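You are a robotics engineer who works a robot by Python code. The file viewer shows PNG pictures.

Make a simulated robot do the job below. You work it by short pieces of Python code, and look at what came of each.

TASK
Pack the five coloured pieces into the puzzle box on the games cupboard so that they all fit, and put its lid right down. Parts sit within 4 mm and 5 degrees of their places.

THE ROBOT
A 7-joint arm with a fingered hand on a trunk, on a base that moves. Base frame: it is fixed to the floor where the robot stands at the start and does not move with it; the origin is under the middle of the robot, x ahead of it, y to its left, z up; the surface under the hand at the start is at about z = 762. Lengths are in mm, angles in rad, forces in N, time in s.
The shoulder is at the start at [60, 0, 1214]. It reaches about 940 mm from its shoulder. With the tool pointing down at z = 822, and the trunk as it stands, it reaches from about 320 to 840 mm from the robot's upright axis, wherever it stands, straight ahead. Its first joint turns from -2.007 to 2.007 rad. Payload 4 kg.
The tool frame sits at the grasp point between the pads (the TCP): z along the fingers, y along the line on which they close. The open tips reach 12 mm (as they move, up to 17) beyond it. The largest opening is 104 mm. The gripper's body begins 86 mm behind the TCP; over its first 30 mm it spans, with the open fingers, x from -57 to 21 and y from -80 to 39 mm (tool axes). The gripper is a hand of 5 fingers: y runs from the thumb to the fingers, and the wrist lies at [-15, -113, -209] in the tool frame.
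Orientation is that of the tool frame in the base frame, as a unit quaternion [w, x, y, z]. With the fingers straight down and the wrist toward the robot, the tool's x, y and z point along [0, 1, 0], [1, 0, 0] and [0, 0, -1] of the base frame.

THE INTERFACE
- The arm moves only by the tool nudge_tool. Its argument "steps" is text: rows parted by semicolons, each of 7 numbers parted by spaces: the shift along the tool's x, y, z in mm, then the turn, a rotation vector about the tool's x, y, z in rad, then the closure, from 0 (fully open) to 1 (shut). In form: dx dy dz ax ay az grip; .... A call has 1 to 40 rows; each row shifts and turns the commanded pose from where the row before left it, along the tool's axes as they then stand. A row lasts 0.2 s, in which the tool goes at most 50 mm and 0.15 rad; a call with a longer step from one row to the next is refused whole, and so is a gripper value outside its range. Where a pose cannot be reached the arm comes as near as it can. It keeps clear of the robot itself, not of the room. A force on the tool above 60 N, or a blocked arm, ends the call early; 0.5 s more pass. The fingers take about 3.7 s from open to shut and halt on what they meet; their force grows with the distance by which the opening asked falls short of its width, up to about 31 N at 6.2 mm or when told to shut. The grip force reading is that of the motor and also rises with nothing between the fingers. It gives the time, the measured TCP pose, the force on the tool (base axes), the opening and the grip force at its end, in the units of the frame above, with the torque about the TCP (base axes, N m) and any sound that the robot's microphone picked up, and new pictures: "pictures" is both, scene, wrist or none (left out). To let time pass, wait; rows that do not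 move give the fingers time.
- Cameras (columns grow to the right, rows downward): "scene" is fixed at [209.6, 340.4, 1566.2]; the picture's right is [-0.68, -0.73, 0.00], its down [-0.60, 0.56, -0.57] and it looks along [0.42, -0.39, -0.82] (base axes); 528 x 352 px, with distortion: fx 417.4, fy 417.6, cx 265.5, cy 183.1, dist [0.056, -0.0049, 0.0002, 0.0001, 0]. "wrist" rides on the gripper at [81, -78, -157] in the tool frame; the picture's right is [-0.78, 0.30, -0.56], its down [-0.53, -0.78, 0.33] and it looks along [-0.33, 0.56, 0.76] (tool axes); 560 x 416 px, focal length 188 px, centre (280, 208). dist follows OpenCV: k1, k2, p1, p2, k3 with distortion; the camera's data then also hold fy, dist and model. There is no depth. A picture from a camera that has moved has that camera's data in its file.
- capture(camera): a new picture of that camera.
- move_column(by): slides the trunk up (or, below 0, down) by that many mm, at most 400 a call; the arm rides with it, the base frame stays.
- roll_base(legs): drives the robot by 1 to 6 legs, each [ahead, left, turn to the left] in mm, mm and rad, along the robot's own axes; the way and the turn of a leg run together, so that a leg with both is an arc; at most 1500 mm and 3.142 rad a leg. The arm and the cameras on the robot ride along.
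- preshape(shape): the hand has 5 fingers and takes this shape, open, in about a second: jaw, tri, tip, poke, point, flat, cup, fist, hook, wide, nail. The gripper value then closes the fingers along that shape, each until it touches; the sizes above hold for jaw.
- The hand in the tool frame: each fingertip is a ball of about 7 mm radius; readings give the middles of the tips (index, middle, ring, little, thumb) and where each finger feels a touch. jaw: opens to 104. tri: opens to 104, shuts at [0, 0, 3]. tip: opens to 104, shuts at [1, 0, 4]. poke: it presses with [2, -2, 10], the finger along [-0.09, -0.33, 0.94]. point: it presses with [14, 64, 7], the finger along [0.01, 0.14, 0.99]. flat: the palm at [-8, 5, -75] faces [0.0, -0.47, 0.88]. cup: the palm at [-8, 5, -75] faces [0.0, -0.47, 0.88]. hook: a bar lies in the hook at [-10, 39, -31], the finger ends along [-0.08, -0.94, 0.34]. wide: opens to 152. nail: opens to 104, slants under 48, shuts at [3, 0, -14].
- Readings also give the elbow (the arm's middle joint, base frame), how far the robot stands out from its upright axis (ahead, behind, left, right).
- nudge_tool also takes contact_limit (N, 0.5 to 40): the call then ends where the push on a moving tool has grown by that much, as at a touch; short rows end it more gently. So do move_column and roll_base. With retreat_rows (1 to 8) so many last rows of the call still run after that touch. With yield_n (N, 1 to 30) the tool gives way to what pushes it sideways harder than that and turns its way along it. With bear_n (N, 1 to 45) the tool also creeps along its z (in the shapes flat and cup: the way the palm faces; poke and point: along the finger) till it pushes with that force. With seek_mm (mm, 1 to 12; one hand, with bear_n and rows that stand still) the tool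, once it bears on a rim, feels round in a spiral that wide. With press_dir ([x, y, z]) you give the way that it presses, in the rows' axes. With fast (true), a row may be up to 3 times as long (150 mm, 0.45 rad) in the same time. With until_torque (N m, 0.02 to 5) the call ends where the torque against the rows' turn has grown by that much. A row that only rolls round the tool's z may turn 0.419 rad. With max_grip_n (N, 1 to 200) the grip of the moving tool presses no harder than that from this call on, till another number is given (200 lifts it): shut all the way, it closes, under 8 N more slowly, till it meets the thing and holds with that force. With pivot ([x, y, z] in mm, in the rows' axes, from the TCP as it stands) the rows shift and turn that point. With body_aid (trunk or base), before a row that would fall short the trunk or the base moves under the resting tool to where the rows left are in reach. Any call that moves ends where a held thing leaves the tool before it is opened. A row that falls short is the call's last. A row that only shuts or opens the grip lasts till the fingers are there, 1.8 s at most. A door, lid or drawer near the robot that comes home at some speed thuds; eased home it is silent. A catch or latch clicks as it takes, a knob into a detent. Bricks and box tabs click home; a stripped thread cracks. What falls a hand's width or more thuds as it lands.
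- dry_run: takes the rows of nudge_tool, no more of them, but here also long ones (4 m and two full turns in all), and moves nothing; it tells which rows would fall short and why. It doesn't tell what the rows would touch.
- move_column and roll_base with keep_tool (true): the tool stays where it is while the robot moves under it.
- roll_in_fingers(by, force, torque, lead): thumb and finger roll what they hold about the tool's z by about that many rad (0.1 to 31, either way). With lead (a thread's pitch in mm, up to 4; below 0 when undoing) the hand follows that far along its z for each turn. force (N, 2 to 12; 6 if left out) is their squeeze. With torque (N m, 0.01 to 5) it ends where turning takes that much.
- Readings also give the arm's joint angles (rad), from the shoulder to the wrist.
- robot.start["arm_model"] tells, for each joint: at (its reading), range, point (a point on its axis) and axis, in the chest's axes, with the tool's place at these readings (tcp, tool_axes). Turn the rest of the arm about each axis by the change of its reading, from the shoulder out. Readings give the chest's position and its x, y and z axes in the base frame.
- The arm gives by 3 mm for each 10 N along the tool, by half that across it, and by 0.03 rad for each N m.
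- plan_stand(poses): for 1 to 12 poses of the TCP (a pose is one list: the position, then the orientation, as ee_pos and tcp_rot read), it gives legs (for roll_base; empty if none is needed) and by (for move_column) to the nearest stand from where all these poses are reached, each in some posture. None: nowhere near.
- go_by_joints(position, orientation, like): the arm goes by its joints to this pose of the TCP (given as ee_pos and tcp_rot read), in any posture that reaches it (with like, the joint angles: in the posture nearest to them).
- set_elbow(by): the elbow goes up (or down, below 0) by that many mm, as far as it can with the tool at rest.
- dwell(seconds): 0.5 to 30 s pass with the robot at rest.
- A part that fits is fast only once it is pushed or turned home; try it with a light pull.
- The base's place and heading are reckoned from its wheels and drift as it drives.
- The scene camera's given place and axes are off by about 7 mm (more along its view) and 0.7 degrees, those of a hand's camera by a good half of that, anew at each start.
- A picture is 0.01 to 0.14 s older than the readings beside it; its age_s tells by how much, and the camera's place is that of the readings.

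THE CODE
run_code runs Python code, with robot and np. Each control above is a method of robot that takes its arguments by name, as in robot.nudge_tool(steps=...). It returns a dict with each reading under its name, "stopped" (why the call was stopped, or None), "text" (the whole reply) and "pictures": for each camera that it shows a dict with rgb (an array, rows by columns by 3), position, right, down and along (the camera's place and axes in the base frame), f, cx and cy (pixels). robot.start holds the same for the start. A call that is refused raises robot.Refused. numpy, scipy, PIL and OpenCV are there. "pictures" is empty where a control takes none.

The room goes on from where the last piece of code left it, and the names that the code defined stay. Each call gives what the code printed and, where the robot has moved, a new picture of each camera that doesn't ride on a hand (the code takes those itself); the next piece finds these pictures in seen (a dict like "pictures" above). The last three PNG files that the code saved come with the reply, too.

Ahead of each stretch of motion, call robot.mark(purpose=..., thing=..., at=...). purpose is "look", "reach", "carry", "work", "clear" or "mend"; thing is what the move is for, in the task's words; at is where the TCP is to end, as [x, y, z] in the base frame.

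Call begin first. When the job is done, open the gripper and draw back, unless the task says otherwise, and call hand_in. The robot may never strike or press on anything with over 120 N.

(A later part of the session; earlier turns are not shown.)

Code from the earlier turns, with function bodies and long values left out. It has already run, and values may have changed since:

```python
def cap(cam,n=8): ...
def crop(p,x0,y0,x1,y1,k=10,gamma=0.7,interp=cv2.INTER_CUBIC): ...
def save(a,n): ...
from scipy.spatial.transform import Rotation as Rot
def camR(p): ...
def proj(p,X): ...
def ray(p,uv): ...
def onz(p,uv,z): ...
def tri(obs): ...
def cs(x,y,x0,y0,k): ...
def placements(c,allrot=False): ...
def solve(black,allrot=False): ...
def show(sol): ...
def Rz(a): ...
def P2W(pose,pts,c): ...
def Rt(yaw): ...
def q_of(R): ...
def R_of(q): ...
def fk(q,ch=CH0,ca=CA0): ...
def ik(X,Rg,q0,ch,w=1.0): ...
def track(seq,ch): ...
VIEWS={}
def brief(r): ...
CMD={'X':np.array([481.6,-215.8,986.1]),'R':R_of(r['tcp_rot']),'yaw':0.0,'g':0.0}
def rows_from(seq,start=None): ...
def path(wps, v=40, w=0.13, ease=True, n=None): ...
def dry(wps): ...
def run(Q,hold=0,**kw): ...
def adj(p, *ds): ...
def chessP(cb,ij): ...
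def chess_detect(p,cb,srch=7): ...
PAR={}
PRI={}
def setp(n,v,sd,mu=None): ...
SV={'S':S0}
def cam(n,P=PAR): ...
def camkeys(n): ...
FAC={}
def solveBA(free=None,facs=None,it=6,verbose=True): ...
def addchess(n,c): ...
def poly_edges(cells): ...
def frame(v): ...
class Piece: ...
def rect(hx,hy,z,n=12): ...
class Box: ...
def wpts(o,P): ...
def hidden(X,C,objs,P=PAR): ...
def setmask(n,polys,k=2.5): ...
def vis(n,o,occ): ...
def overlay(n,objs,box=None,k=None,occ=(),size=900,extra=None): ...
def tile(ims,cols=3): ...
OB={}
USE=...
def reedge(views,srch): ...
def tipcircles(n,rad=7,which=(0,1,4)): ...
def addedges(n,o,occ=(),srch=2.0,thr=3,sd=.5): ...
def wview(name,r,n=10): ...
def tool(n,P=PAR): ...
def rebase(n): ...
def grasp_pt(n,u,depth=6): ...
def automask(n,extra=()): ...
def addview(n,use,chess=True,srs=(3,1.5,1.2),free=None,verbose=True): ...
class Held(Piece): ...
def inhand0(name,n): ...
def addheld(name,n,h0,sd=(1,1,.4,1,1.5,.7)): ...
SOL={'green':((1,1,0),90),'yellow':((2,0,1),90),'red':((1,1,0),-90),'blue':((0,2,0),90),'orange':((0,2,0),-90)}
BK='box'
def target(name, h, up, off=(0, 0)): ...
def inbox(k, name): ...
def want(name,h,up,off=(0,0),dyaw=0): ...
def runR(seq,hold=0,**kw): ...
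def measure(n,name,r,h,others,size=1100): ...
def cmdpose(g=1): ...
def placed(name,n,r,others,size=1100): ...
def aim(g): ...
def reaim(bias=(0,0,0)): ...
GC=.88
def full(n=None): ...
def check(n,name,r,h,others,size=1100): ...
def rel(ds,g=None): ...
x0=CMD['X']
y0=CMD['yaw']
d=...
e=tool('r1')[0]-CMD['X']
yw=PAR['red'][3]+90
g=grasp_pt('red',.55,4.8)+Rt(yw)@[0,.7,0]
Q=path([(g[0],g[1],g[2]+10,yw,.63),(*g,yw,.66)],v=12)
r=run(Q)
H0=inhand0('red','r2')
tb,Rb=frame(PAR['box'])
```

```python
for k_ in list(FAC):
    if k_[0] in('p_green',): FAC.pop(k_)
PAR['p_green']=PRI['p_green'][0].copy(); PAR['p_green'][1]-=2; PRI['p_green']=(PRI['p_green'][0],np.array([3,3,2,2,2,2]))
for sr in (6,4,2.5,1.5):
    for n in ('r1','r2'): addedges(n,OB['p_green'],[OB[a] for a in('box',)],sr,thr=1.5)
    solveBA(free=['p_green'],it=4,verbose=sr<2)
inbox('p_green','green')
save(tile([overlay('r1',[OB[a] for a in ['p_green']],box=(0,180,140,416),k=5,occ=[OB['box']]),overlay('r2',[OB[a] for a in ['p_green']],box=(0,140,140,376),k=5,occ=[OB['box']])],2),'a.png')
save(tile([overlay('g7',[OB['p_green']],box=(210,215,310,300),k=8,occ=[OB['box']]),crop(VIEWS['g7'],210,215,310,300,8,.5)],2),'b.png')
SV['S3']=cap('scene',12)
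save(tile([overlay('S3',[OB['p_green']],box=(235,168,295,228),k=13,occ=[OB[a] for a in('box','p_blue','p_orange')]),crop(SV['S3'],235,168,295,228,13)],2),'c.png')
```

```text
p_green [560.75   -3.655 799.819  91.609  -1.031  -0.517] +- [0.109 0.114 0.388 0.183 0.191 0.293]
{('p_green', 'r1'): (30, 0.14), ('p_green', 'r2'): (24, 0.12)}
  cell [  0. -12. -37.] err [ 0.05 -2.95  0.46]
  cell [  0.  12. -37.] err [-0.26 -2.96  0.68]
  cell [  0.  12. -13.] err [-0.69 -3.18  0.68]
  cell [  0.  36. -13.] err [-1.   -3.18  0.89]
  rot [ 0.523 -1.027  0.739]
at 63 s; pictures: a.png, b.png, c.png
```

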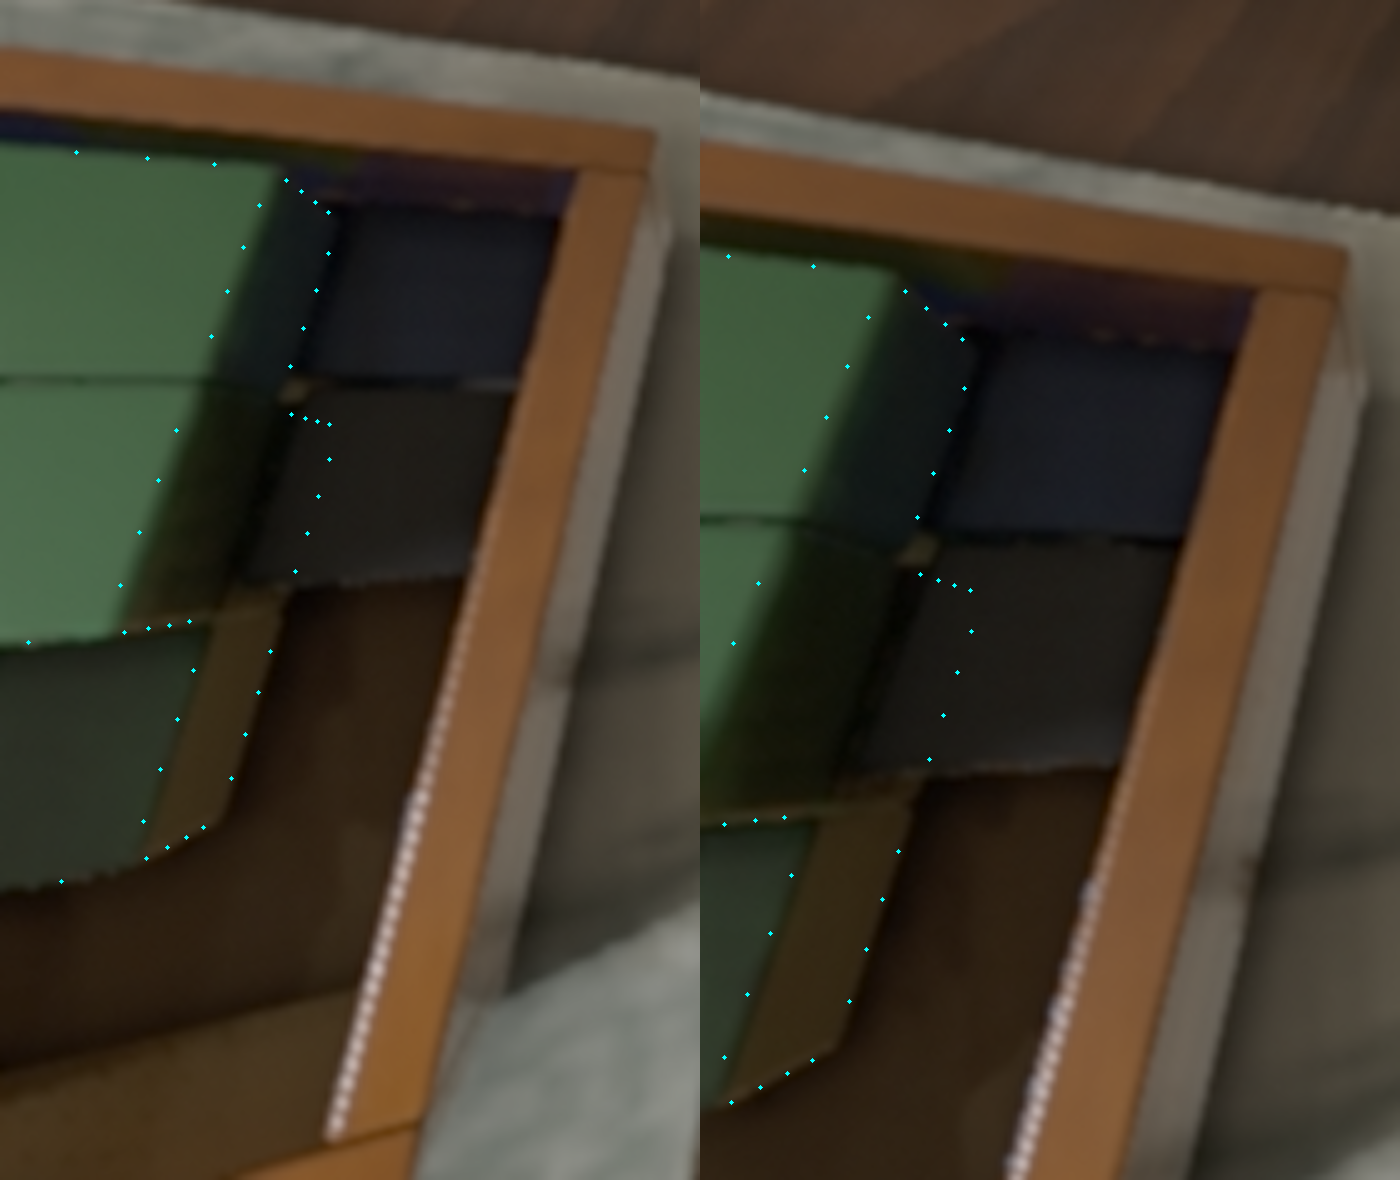

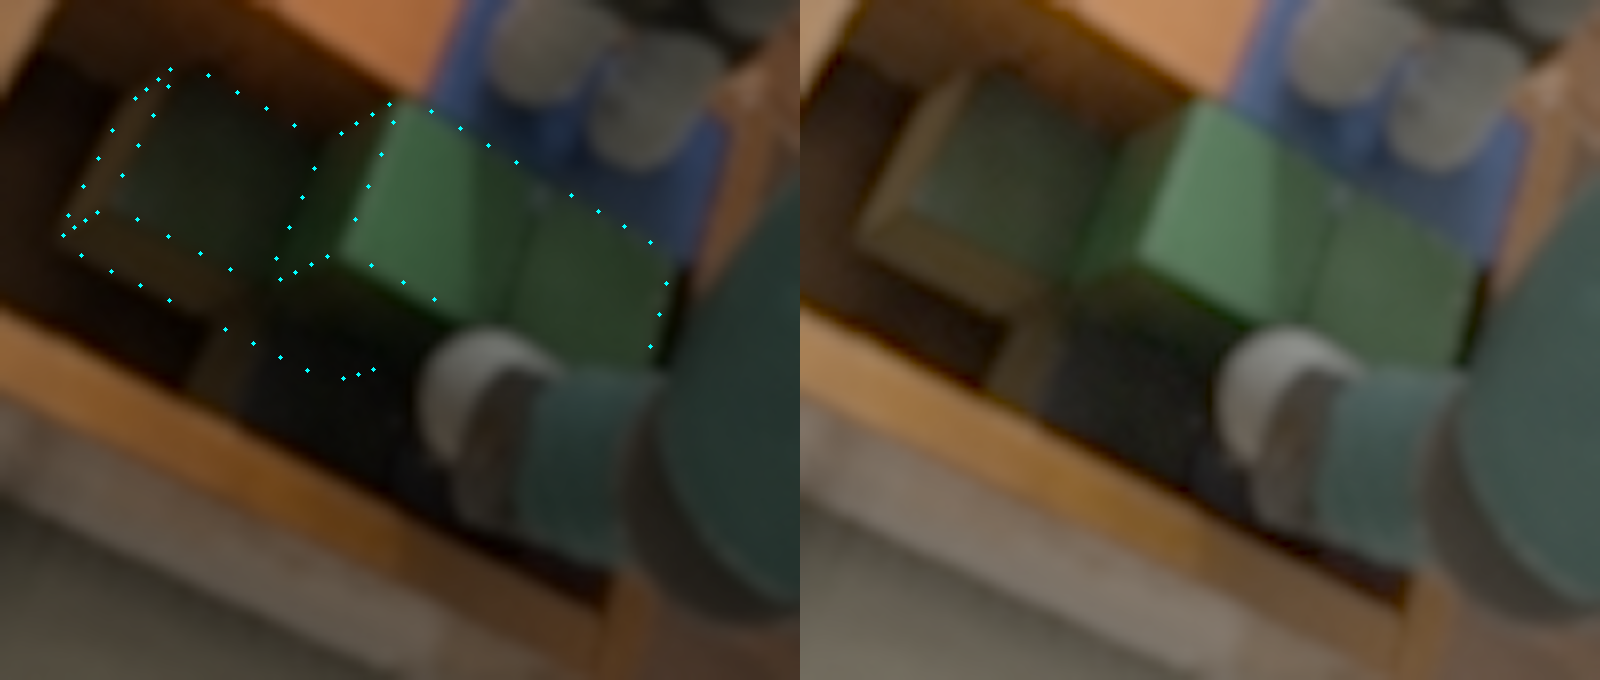

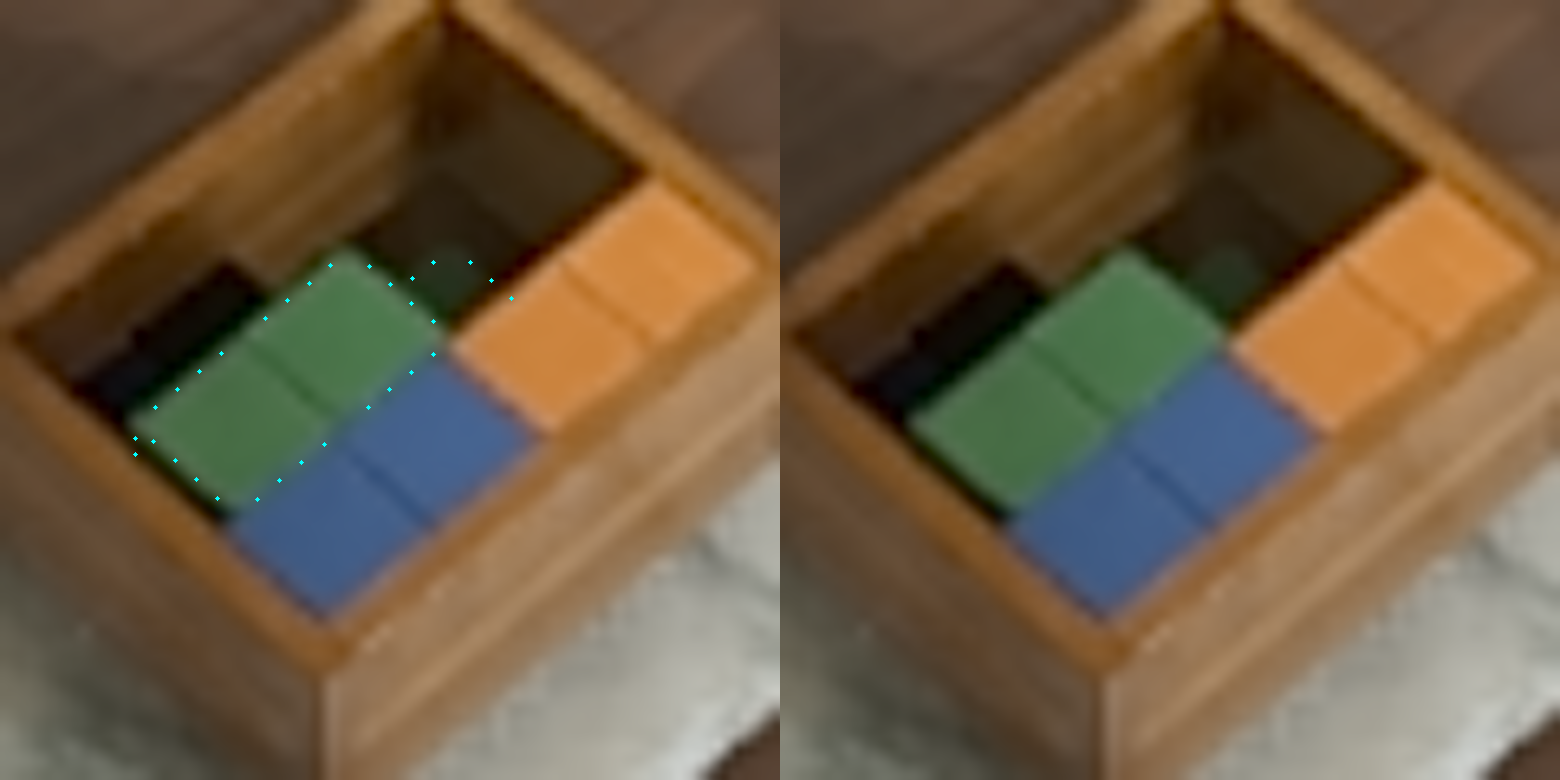

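```python
r=runR([(CMD['X'],CMD['R'],GC)],max_grip_n=12)
wview('r3',r); k=addheld('red','r3',H0); addview('r3',[k,'yellow','box'],chess=False,free=['v_r3',k]); h=PAR[k].copy()
ok=17<r['grip_width']<23 and all(r['touch'][i] is not None for i in (0,1,4)) and abs(h-H0).max()<2.5
if ok:
    X,y=target('red',h,48.4+5,(0,17)); print(X,y)
    robot.mark(purpose='carry',thing='red piece',at=target('red',h,30,(0,19))[0].tolist())
    x0=CMD['X']; y0=CMD['yaw']
    Q=path([(x0[0]-2,x0[1],x0[2]+40,y0-1,GC),(680,40,897,48,GC),(615,18,912,21,GC),(X[0]+3,X[1],X[2]+16,y+1,GC),(X[0],X[1],X[2]+6,y,GC)],v=32)
    Q=np.vstack([Q,[X[0],X[1],X[2]+2,y,GC],[*X,y,GC]]); d=dry(Q); print(d)
    if d.startswith('every'):
        r=run(Q,hold=1); print(r['fingertips'],r['touch'])
        h=measure('r4','red',r,h,['box','black','p_orange','p_blue','p_green'],1300)
```

```text
{'stopped': None, 'clock': 64.7, 'ee_pos': [727.4, 48.3, 808.8], 'tcp_rot': [0.0, 0.211, 0.977, 0.0], 'force': [0.0, 0.0, 0.1], 'torque': [0.0, 0.02, 0.01], 'grip_width': 23.3, 'gripper_force': 11.5, 'joint angles': [0.813, 1.328, 1.045, 1.401, -0.56, 0.689, -1.129]}
cmd [726.543  49.619 808.07 ] err [ 0.857 -1.319  0.73 ] deg [0.    0.    0.241]
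mean force [0.06, 0.07, 0.2]
fingertips [[8.1, 17.1, 3.0], [-9.1, 16.8, 2.8], [-24.8, -6.8, -61.9], [-35.6, -6.5, -67.9], [0.0, -17.2, 2.2]]
touch [[8.9, 13.2, 3.4], [-9.6, 12.5, 3.1], None, None, [0.1, -11.6, 2.3]]
v_r3 [-0.358  0.633 -0.139 -0.001  0.    -0.   ] +- [0.327 0.215 0.249 0.001 0.001 0.001]
h_r3 [  0.254  13.321 -34.325 -90.982  -0.652  -0.114] +- [0.272 0.275 0.383 0.517 0.69  0.496]
{('h_r3', 'r3'): (30, 0.2), ('yellow', 'r3'): (66, 0.2), ('box', 'r3'): (50, 0.24)}
at 65 s; pictures: scene
```

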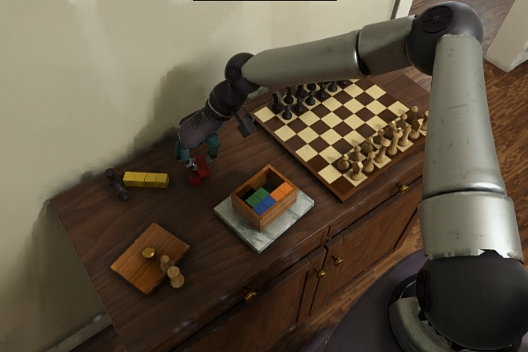

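```python
X,y=target('red',h,48.4+5,(0,17)); print(X,y)
robot.mark(purpose='carry',thing='red piece',at=target('red',h,30,(0,19))[0].tolist())
x0=CMD['X']; y0=CMD['yaw']
Q=path([(x0[0]-2,x0[1],x0[2]+40,y0-1,GC),(680,40,897,48,GC),(615,18,912,21,GC),(X[0]+3,X[1],X[2]+16,y+1,GC),(X[0],X[1],X[2]+6,y,GC)],v=32)
Q=np.vstack([Q,[X[0],X[1],X[2]+2,y,GC],[*X,y,GC]]); d=dry(Q); print(d)
if d.startswith('every'):
    r=run(Q,hold=1); print(r['fingertips'],r['touch'])
    h=measure('r4','red',r,h,['box','black','p_orange','p_blue','p_green'],1300)
```

```text
[560.462   2.953 887.161] 1.8513702320430099
every row is in reach
fingertips at the last pose, as now bent (base frame): [[578.0, 11.0, 886.0], [578.0, -6.0, 886.0], [555.0, -23.0, 951.0], [555.0, -34.0, 957.0], [544.0, 2.0, 887.0]]
{'stopped': None, 'clock': 68.9, 'ee_pos': [559.6, 2.3, 889.5], 'tcp_rot': [0.002, 0.694, 0.72, -0.001], 'force': [-1.1, 0.3, 0.0], 'torque': [0.0, -0.03, 0.0], 'grip_width': 22.9, 'gripper_force': 12.1, 'joint angles': [0.639, 0.426, 0.429, 2.316, -0.134, -0.201, -0.194]}
cmd [560.462   2.953 887.161] err [-0.862 -0.653  2.339] deg [-0.242 -0.085  0.255]
[[8.1, 17.1, 3.0], [-9.1, 16.8, 2.8], [-25.2, -5.9, -65.2], [-37.0, -5.6, -69.9], [0.0, -17.2, 2.2]] [[7.9, 12.4, 2.9], [-8.6, 12.3, 3.0], None, None, [-0.2, -11.5, 2.0]]
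v_r4 [-0.418  0.398  0.851 -0.001 -0.     0.   ] +- [0.274 0.243 0.271 0.001 0.001 0.001]
h_r4 [ -0.278  13.347 -34.32  -90.605  -0.19   -0.558] +- [0.256 0.245 0.379 0.42  0.492 0.414]
{('cb', 'r4'): (24, 0.11), ('h_r4', 'r4'): (41, 0.15), ('box', 'r4'): (93, 0.18), ('black', 'r4'): (4, 0.2), ('p_orange', 'r4'): (12, 0.59), ('p_blue', 'r4'): (25, 0.42), ('p_green', 'r4'): (25, 0.11)}
  cell [  0. -36. -37.] err [ 0.2  16.75 54.82]
  cell [ 24. -36. -37.] err [ 0.2  16.99 54.8 ]
  cell [ 24. -12. -37.] err [-0.04 16.99 54.48]
  cell [  0. -36. -13.] err [ 0.22 17.07 54.82]
  cell [  0. -12. -13.] err [-0.01 17.07 54.51]
  rot [-0.753  0.064  0.57 ]
tool [561.037   2.832 888.229] minus cmd [ 0.575 -0.121  1.069]
at 69 s; pictures: scene, b.png
```

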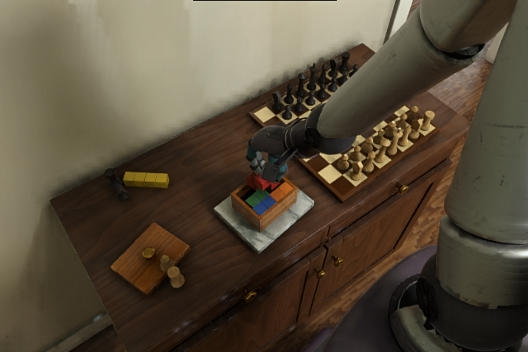

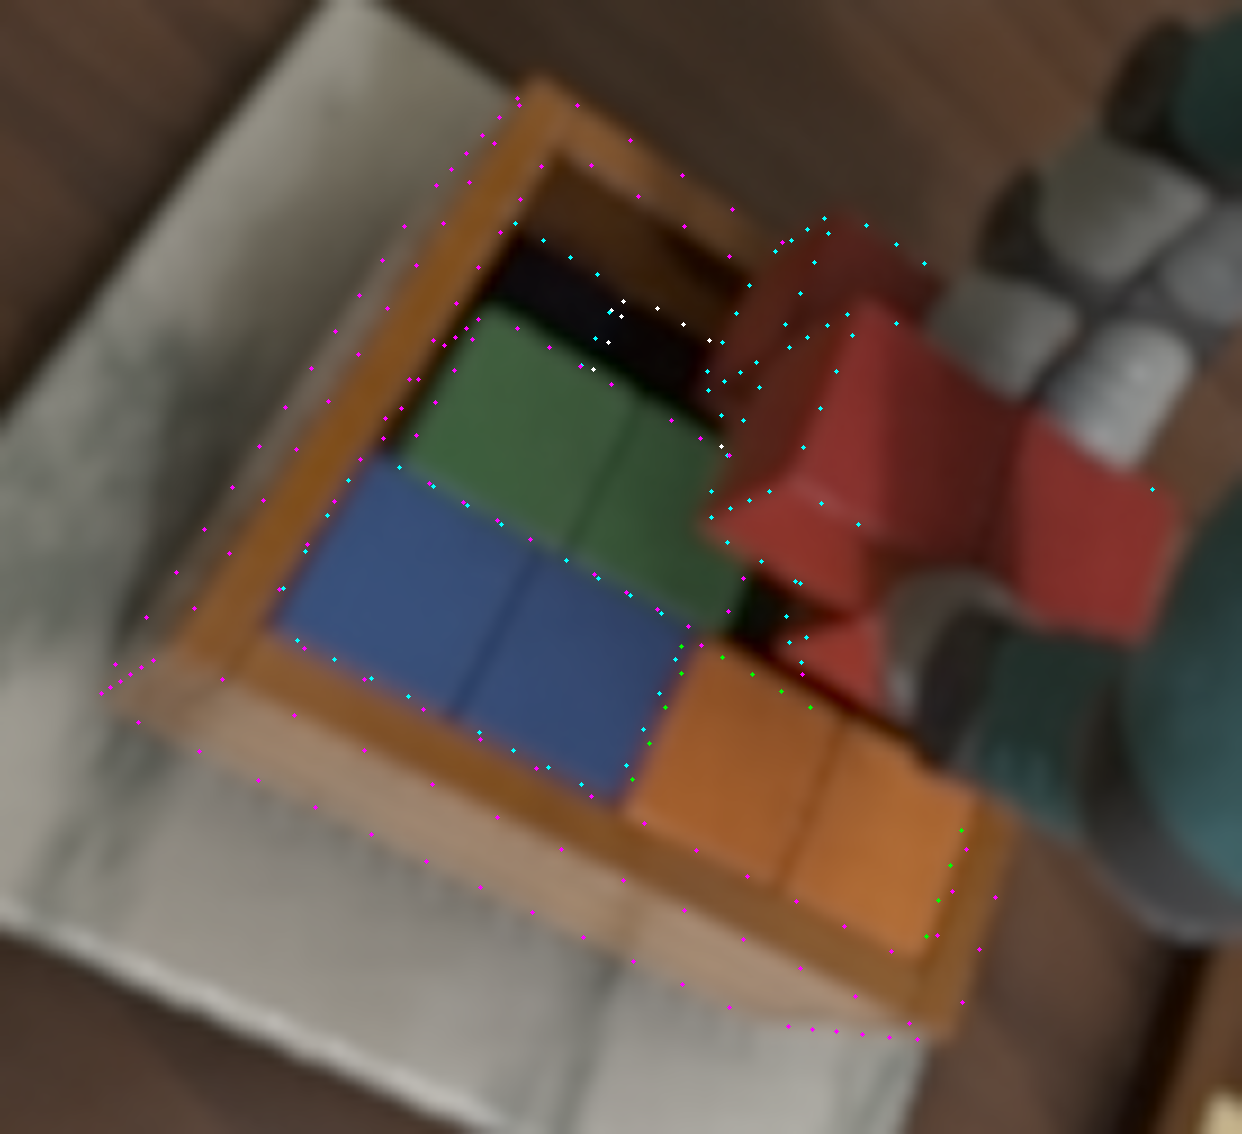

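```python
for sr in (1.5,1.2): reedge(['r4'],sr); solveBA(free=['v_r4','h_r4','p_blue','p_orange','p_green'],it=3,verbose=False)
for nm in ('orange','blue','green'): inbox('p_'+nm,nm)
inbox('h_r4','red'); h=PAR['h_r4'].copy()
Xa,Ra,e=aim(GC); Xv,Rv=tool('r4'); print(Xv-Xa,np.degrees(Rot.from_matrix(Rv@Ra.T).as_rotvec()))
rebase('r4')
seq=[(*want('red',h,u,o),GC) for u,o in [(53,(-.2,17)),(51,(-.2,17)),(49,(-.2,17)),(47,(-.2,17)),(44.5,(-.2,17)),(40,(-.2,17.3)),(35,(-.2,17.8)),(31,(-.2,18.4)),(28.5,(-.2,19))]]
r=runR(seq,contact_limit=2)
if r['stopped'] is None:
    robot.mark(purpose='mend',thing='green piece',at=want('red',h,28,(-.2,25.8))[0].tolist())
    r=runR([(*want('red',h,28,(-.2,v)),GC) for v in (21,22.5,24,25,25.8)],hold=2,contact_limit=2.5)
check('r5','red',r,h,['box','p_orange','p_blue'])
save(crop(VIEWS['r5'],170,200,310,330,9),'a.png')
```

```text
cell [-24.  12. -37.] err [-0.66 -0.29  0.1 ]
  cell [-24. -12. -37.] err [-0.83 -0.29  0.11]
  cell [-24. -36. -37.] err [-1.   -0.29  0.11]
  cell [-24. -12. -13.] err [-0.88 -0.28  0.11]
  cell [-24. -36. -13.] err [-1.05 -0.28  0.11]
  rot [-0.022 -0.111 -0.4  ]
  cell [-24.  36. -37.] err [-0.47  0.75 -0.06]
  cell [  0.  36. -37.] err [-0.47  0.87 -0.04]
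  cell [ 24.  36. -37.] err [-0.47  0.99 -0.02]
  cell [-24.  36. -13.] err [-0.49  0.77 -0.06]
  cell [-24.  12. -13.] err [-0.37  0.77 -0.05]
  rot [-0.037 -0.048  0.284]
  cell [  0. -12. -37.] err [ 0.05 -2.96  0.45]
  cell [  0.  12. -37.] err [-0.27 -2.96  0.67]
  cell [  0.  12. -13.] err [-0.69 -3.18  0.66]
  cell [  0.  36. -13.] err [-1.01 -3.19  0.88]
  rot [ 0.523 -1.022  0.75 ]
  cell [  0. -36. -37.] err [ 0.1  16.77 55.02]
  cell [ 24. -36. -37.] err [ 0.1  17.02 54.99]
  cell [ 24. -12. -37.] err [-0.15 17.02 54.69]
  cell [  0. -36. -13.] err [ 0.13 17.07 55.02]
  cell [  0. -12. -13.] err [-0.12 17.07 54.72]
  rot [-0.706  0.072  0.595]
[-0.139  0.508 -0.023] [-0.191 -0.142  0.194]
rebase [560.928   2.827 888.441] 2.064211757482296 [-0.164 -0.128]
{'stopped': None, 'clock': 71.2, 'ee_pos': [560.1, 4.2, 862.1], 'tcp_rot': [-0.004, 0.697, 0.717, 0.004], 'force': [0.7, -0.7, 0.2], 'torque': [0.02, 0.02, -0.03], 'grip_width': 22.7, 'gripper_force': 12.0, 'joint angles': [0.586, 0.517, 0.374, 2.314, -0.119, -0.29, -0.213]}
cmd [560.669   4.625 862.052] err [-0.569 -0.425  0.048] deg [0.106 0.199 0.154]
fingertips [[8.1, 17.1, 3.0], [-8.4, 16.9, 3.4], [-25.2, -5.9, -65.2], [-37.0, -5.6, -69.9], [0.0, -17.2, 2.2]]
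touch [[7.4, 12.5, 2.0], [-8.4, 12.4, 2.7], None, None, [-0.7, -10.4, 1.7]]
{'stopped': None, 'clock': 72.8, 'ee_pos': [561.4, 11.0, 860.3], 'tcp_rot': [-0.004, 0.697, 0.717, 0.004], 'force': [-0.7, -1.4, -0.1], 'torque': [-0.05, -0.03, -0.01], 'grip_width': 22.7, 'gripper_force': 11.7, 'joint angles': [0.545, 0.517, 0.353, 2.316, -0.089, -0.298, -0.216]}
cmd [560.566  11.424 861.552] err [ 0.834 -0.424 -1.252] deg [0.106 0.199 0.154]
mean force [-0.12, -0.59, -0.59]
fingertips [[8.1, 17.1, 3.0], [-8.4, 16.9, 3.4], [-25.2, -5.9, -65.2], [-37.0, -5.6, -69.9], [0.0, -17.2, 2.2]]
touch [[8.1, 12.1, 3.1], [-7.4, 12.1, 2.9], None, None, [-0.8, -12.3, 1.4]]
v_r5 [ 0.013 -0.939  0.6   -0.     0.     0.001] +- [0.294 0.233 0.289 0.001 0.001 0.001]
h_r5 [ -0.417  13.313 -34.343 -90.567  -0.114  -0.568] +- [0.125 0.117 0.098 0.145 0.187 0.18 ]
{('cb', 'r5'): (10, 0.1), ('h_r5', 'r5'): (28, 0.34), ('box', 'r5'): (98, 0.2), ('p_orange', 'r5'): (6, 0.4), ('p_blue', 'r5'): (17, 0.3)}
  cell [  0. -36. -37.] err [ 0.25 25.7  27.33]
  cell [ 24. -36. -37.] err [ 0.25 25.68 27.29]
  cell [ 24. -12. -37.] err [ 0.27 25.68 27.31]
  cell [  0. -36. -13.] err [ 0.29 25.68 27.33]
  cell [  0. -12. -13.] err [ 0.32 25.68 27.36]
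  rot [ 0.057  0.107 -0.061]
tool [561.273  11.331 860.907] minus cmd [ 0.707 -0.093 -0.645]
at 73 s; pictures: scene, b.png, a.png
```

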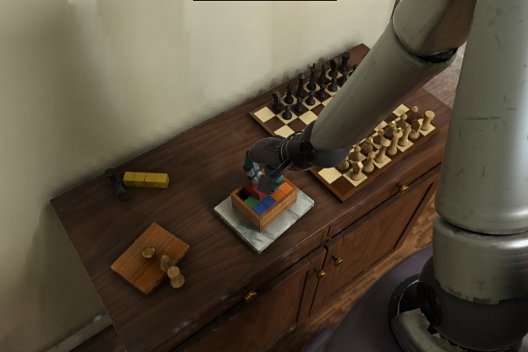

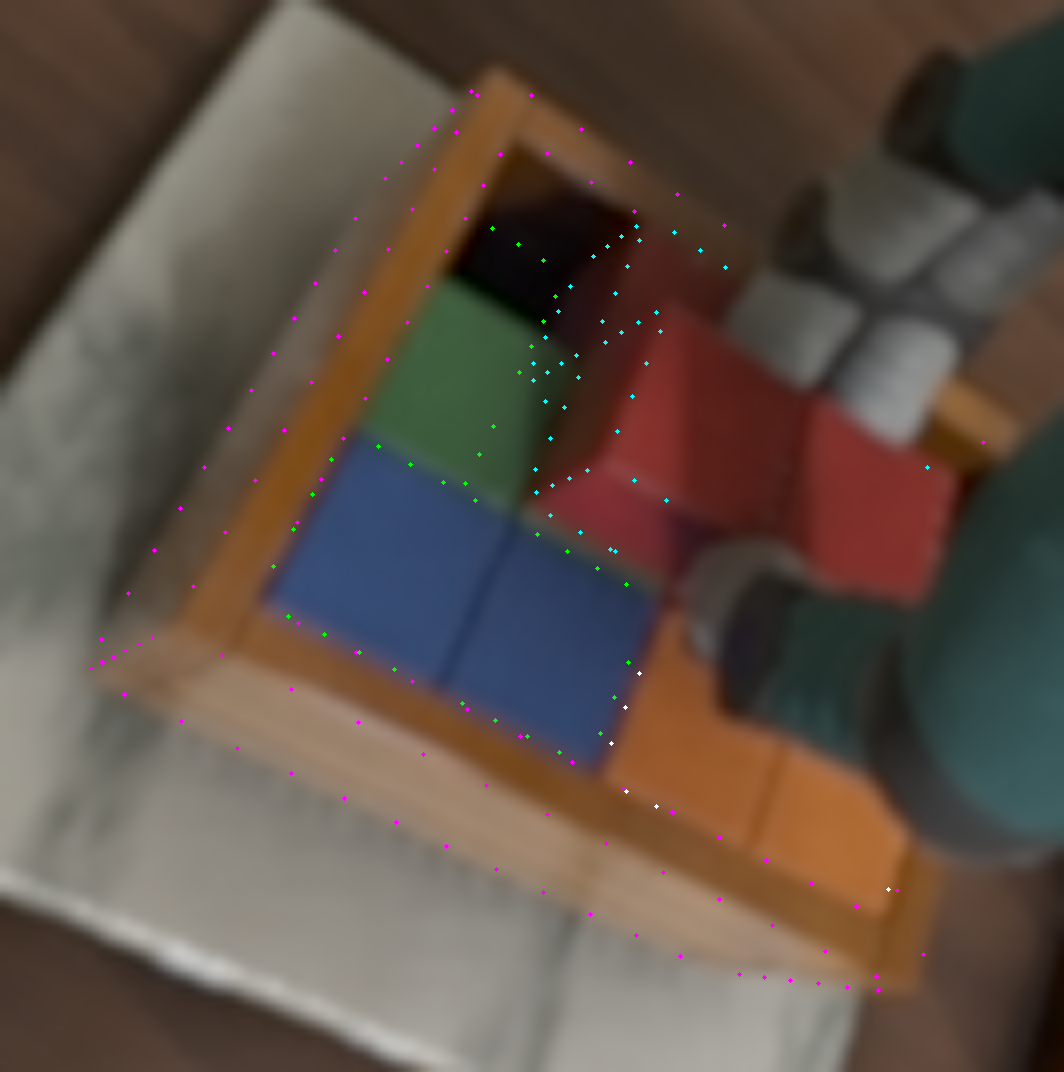

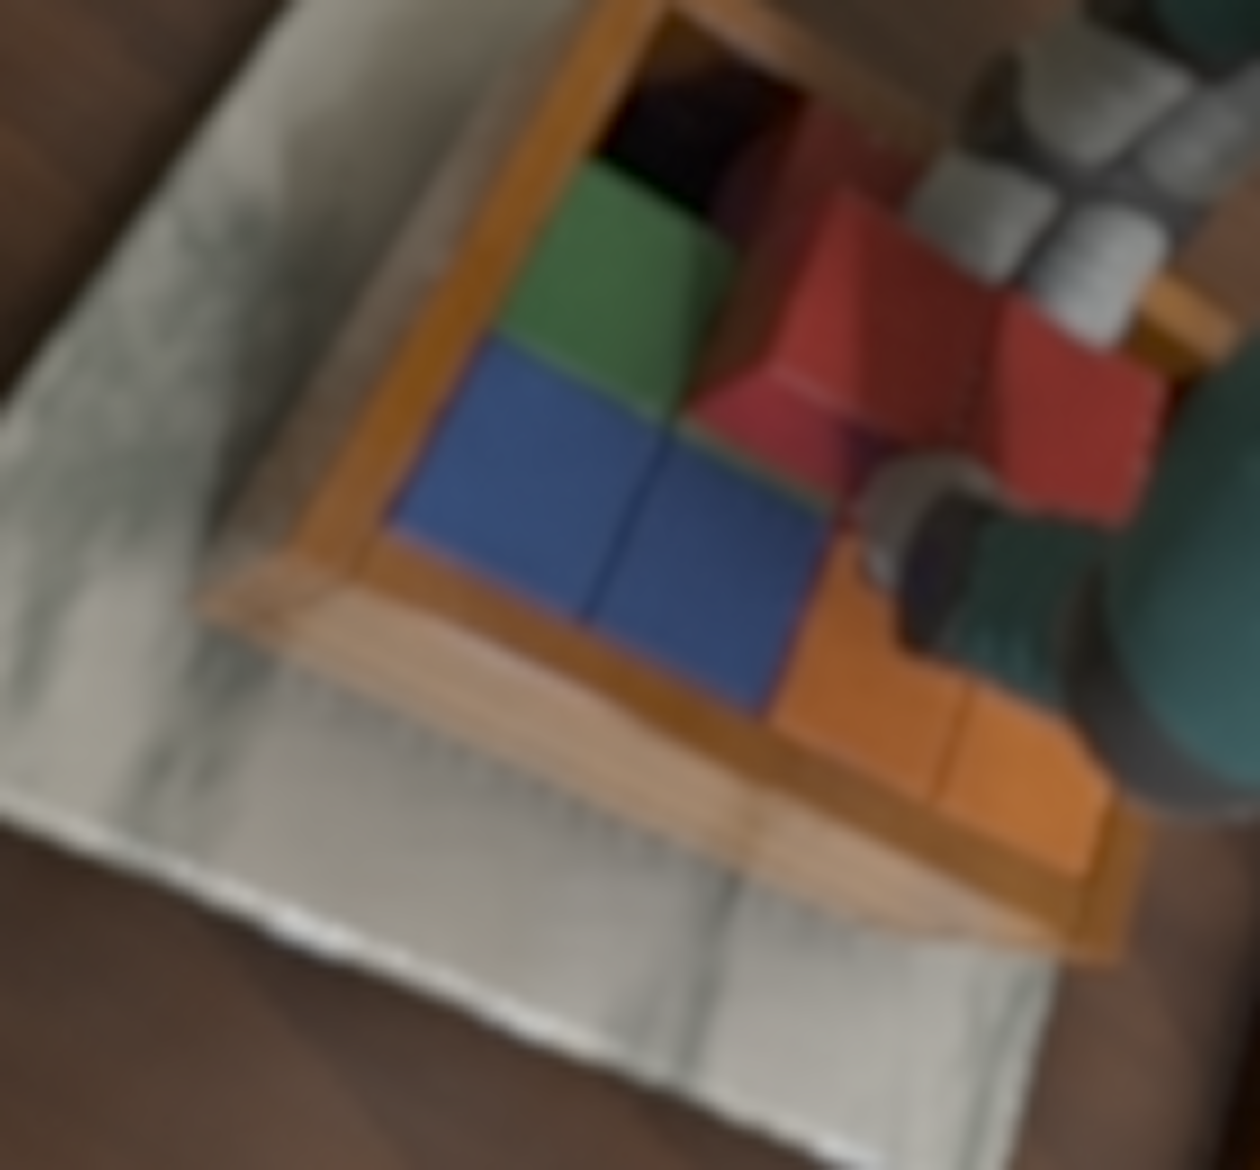

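```python
robot.mark(purpose='carry',thing='red piece',at=want('red',h,13,(-.2,-.4))[0].tolist())
r=runR([(*want('red',h,u,(-.2,v)),GC) for u,v in ((28,23),(28,18.5),(28,13.5),(28,8.5),(28,4),(27.6,1),(27,-.5))],hold=2,contact_limit=2.5)
FAC.pop(('p_green','r1'));FAC.pop(('p_green','r2'));FAC.pop(('p_green','r4')); 
for n in ('r1','r2','r4','g7'): USE[n]=[a for a in USE[n] if a!='p_green']
PAR['p_green'][1]+=3.5
check('r6','red',r,h,['box','p_orange','p_blue'])
save(overlay('r6',[OB[a] for a in ('p_green','h_r6')],box=(150,200,310,330),k=9,occ=[OB['box'],OB['p_blue']]),'a.png')
```

```text
{'stopped': None, 'clock': 74.8, 'ee_pos': [561.9, -16.2, 860.8], 'tcp_rot': [-0.004, 0.697, 0.717, 0.004], 'force': [0.9, 0.5, -0.5], 'torque': [-0.02, 0.02, 0.01], 'grip_width': 22.9, 'gripper_force': 12.4, 'joint angles': [0.686, 0.539, 0.412, 2.295, -0.195, -0.272, -0.209]}
cmd [560.965 -14.872 860.552] err [ 0.935 -1.328  0.248] deg [0.106 0.199 0.154]
mean force [0.07, 0.66, -0.21]
fingertips [[8.6, 17.5, 3.5], [-9.5, 17.4, 2.9], [-25.2, -5.9, -65.2], [-37.0, -5.6, -69.9], [0.0, -17.2, 2.2]]
touch [[7.9, 12.4, 4.3], [-8.6, 12.3, 2.7], None, None, [0.6, -12.6, 1.7]]
v_r6 [ 0.32   0.422  0.948 -0.001  0.     0.001] +- [0.291 0.234 0.24  0.001 0.001 0.001]
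h_r6 [ -0.217  13.321 -34.31  -90.647  -0.268  -0.533] +- [0.122 0.113 0.097 0.145 0.183 0.178]
{('cb', 'r6'): (10, 0.09), ('h_r6', 'r6'): (32, 0.31), ('box', 'r6'): (102, 0.2), ('p_orange', 'r6'): (11, 0.27), ('p_blue', 'r6'): (23, 0.5)}
  cell [  0. -36. -37.] err [-0.27  0.17 26.8 ]
  cell [ 24. -36. -37.] err [-0.27  0.14 26.71]
  cell [ 24. -12. -37.] err [-0.25  0.14 26.78]
  cell [  0. -36. -13.] err [-0.18  0.09 26.8 ]
  cell [  0. -12. -13.] err [-0.15  0.09 26.88]
  rot [ 0.19   0.223 -0.061]
tool [560.938 -14.283 860.373] minus cmd [-0.027  0.59  -0.179]
at 75 s; pictures: scene, b.png, a.png
```

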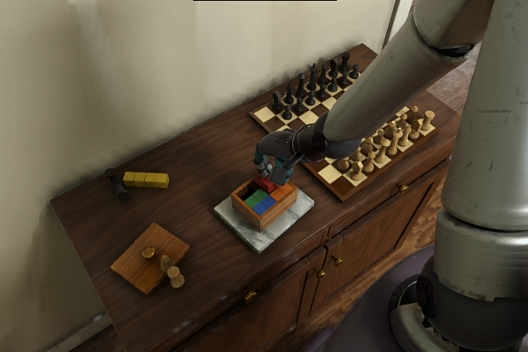

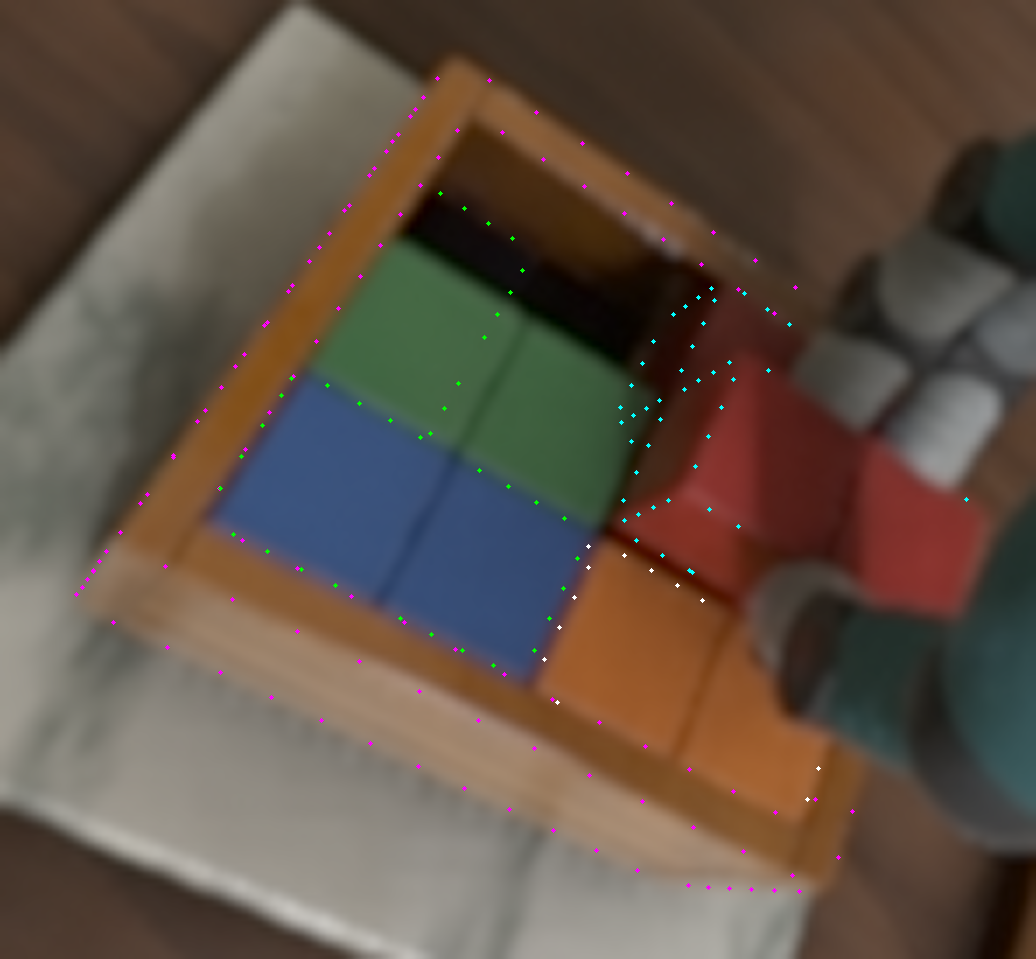

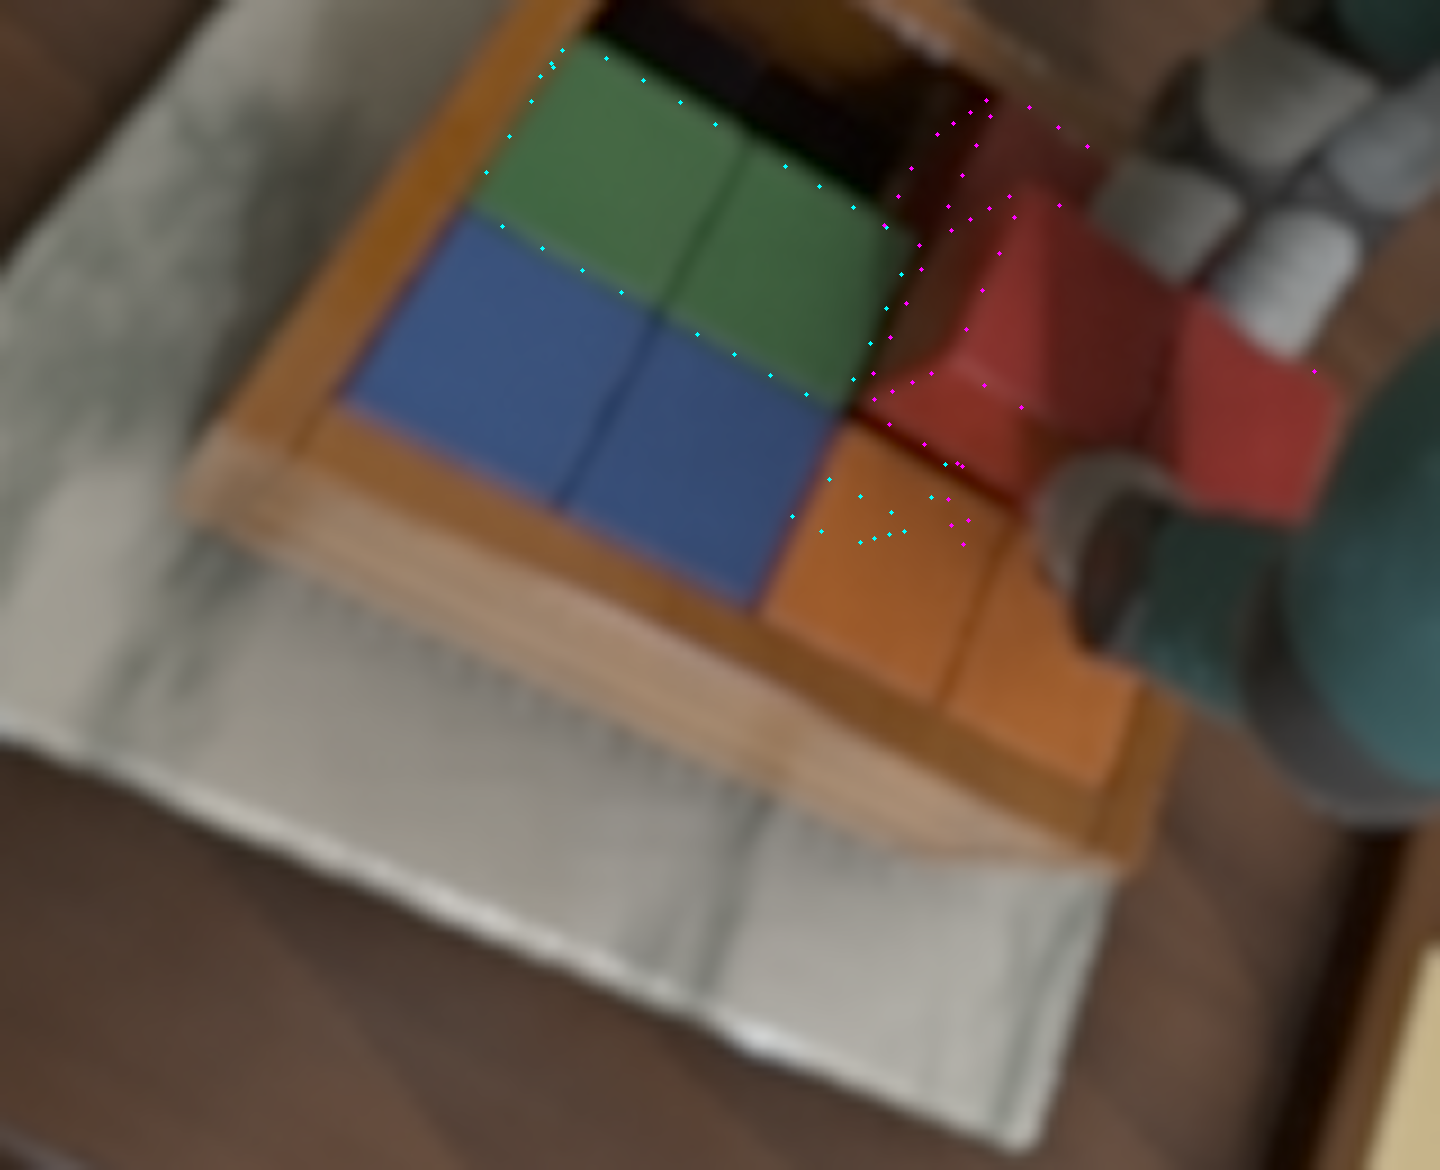

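```python
r=runR([(*want('red',h,u,(v,-.6)),GC) for u,v in ((25.5,-.2),(24,-.2),(22.5,-.2),(20.5,-.2),(18,-.4),(15,-.6),(13,-.7),(12,-.7))],hold=2,contact_limit=2.5)
check('r7','red',r,h,['box','p_orange','p_blue','p_green'])
```

```text
{'stopped': "stopped in row 9: the force on the tool changed by as much as was asked; the commanded pose now lies on the row's line, as far along as the tool got", 'clock': 77.2, 'ee_pos': [560.9, -15.6, 848.5], 'tcp_rot': [-0.004, 0.697, 0.717, 0.004], 'force': [-0.4, 0.4, -0.3], 'torque': [0.03, 0.0, -0.01], 'grip_width': 21.9, 'gripper_force': 12.2, 'joint angles': [0.654, 0.585, 0.379, 2.29, -0.185, -0.314, -0.225]}
cmd [560.467 -14.98  845.552] err [ 0.433 -0.62   2.948] deg [0.106 0.199 0.154]
fingertips [[8.6, 17.5, 3.5], [-9.5, 17.4, 2.9], [-25.2, -5.9, -65.2], [-37.0, -5.6, -69.9], [0.0, -17.0, 2.0]]
touch [[8.6, 11.0, 4.2], [-9.9, 12.0, 2.9], None, None, [-1.0, -10.9, 2.2]]
v_r7 [ 0.67   0.733  0.531 -0.002  0.001  0.002] +- [0.264 0.212 0.222 0.001 0.001 0.001]
h_r7 [ -0.34   13.274 -34.32  -90.556  -0.138  -0.441] +- [0.138 0.13  0.099 0.147 0.188 0.182]
{('cb', 'r7'): (8, 0.08), ('h_r7', 'r7'): (12, 0.38), ('box', 'r7'): (104, 0.22), ('p_orange', 'r7'): (8, 0.36), ('p_blue', 'r7'): (25, 0.47), ('p_green', 'r7'): (24, 0.26)}
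  cell [  0. -36. -37.] err [-0.11  0.49 12.98]
  cell [ 24. -36. -37.] err [-0.11  0.47 12.91]
  cell [ 24. -12. -37.] err [-0.09  0.47 12.99]
  cell [  0. -36. -13.] err [-0.04  0.41 12.98]
  cell [  0. -12. -13.] err [-0.02  0.41 13.06]
  rot [ 0.197  0.174 -0.056]
tool [561.237 -13.855 846.587] minus cmd [0.771 1.125 1.035]
at 77 s; pictures: scene, b.png
```

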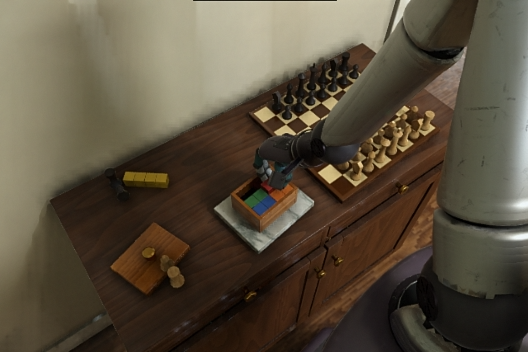

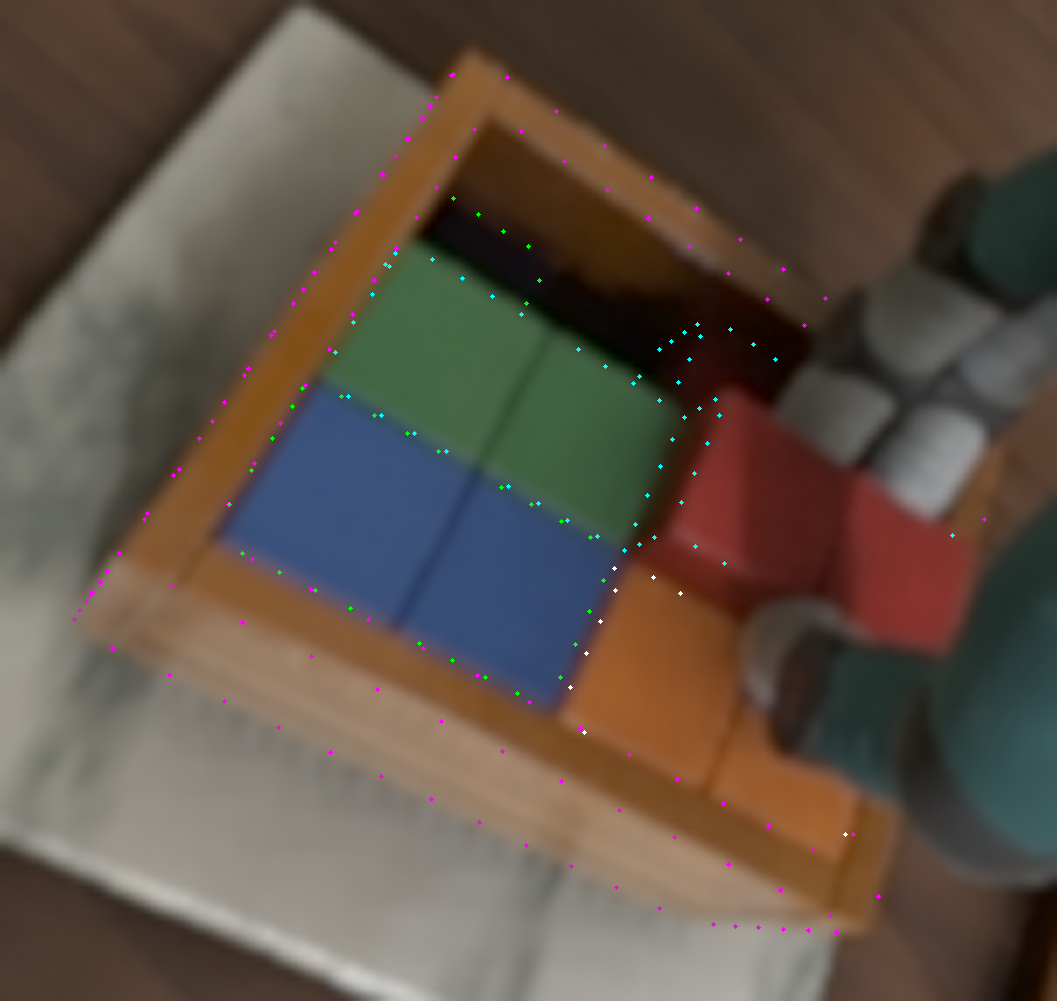

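```python
reaim()
robot.mark(purpose='clear',thing='red piece',at=(CMD['X']+[0,0,30]).tolist())
r=runR([(CMD['X'],CMD['R'],.70)])
placed('red','r8',r,['box','p_orange','p_blue','p_green'])
yw=PAR['yellow'][3]-90; g=grasp_pt('yellow',1.38,4.8)+Rt(yw)@[0,.3,0]; print(g,yw)
x0=CMD['X']; y0=CMD['yaw']
Q=path([(x0[0]+5,x0[1]+3,x0[2]+20,y0-1,.69),(670,65,882,-22,.65),(g[0]-6,g[1]-5,g[2]+52,yw+1,.62),(g[0],g[1],g[2]+29,yw,.62)],v=36)
Q=np.vstack([Q,[g[0],g[1],g[2]+24,yw,.62]]); print(Q)
d=dry(list(Q)+[(*g,yw,.6),(g[0],g[1],870,yw,.6),(585,12,890,1,.6),(585,12,845,1,.6)]); print(d)
```

```text
aim [560.735 -14.857 846.77 ] tilt [ 0.703 -0.096  0.081] fit 0.3198224995305418 was [560.467 -14.98  845.552]
{'stopped': None, 'clock': 78.1, 'ee_pos': [560.9, -15.5, 848.6], 'tcp_rot': [-0.004, 0.697, 0.717, 0.004], 'force': [0.1, 0.2, -1.2], 'torque': [0.03, -0.03, -0.01], 'grip_width': 30.0, 'gripper_force': 0.1, 'joint angles': [0.654, 0.585, 0.379, 2.292, -0.185, -0.316, -0.225]}
cmd [560.735 -14.857 846.77 ] err [ 0.165 -0.643  1.83 ] deg [-0.055  0.104  0.073]
mean force [0.35, -0.32, 0.18]
fingertips [[8.2, 22.7, 4.2], [-9.4, 21.3, 2.9], [-25.2, -5.9, -65.2], [-37.0, -5.6, -69.9], [-0.6, -21.2, 1.6]]
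v_r8 [ 0.544  0.707  0.453 -0.002  0.001  0.001] +- [0.264 0.214 0.223 0.001 0.001 0.001]
p_red [560.38   -0.219 799.385 -89.277   0.101  -0.547] +- [0.637 0.516 0.482 0.919 0.933 0.743]
{('cb', 'r8'): (8, 0.08), ('p_red', 'r8'): (17, 0.16), ('box', 'r8'): (105, 0.2), ('p_orange', 'r8'): (9, 0.22), ('p_blue', 'r8'): (22, 0.4), ('p_green', 'r8'): (22, 0.28)}
  cell [  0. -36. -37.] err [-0.33  0.49  0.26]
  cell [ 24. -36. -37.] err [-0.33  0.43  0.3 ]
  cell [ 24. -12. -37.] err [-0.26  0.43  0.07]
  cell [  0. -36. -13.] err [-0.37  0.72  0.26]
  cell [  0. -12. -13.] err [-0.31  0.72  0.03]
  rot [-0.548 -0.1   -0.147]
[792.96  156.508 783.998] -46.482068852028554
[[562.55  -13.824 857.656   1.192   0.695]
 [575.015  -5.579 871.425  -1.409   0.682]
 [601.409  13.71  877.361  -7.167   0.671]
 [627.932  33.554 880.299 -12.974   0.662]
 [654.515  53.486 881.75  -18.726   0.655]
 [681.235  73.27  881.534 -24.334   0.647]
 [707.863  92.754 877.483 -29.82    0.639]
 [734.028 111.875 870.066 -35.149   0.631]
 [759.284 130.451 859.038 -40.209   0.625]
 [782.099 147.648 842.239 -44.612   0.62 ]
 [790.951 154.786 823.764 -46.164   0.62 ]
 [792.96  156.508 812.998 -46.482   0.62 ]
 [792.96  156.508 807.998 -46.482   0.62 ]]
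every row is in reach
fingertips at the last pose, as now bent (base frame): [[607.0, 21.0, 841.0], [606.0, 4.0, 842.0], [581.0, -13.0, 910.0], [580.0, -25.0, 915.0], [564.0, 11.0, 843.0]]
at 78 s; pictures: scene, b.png
```

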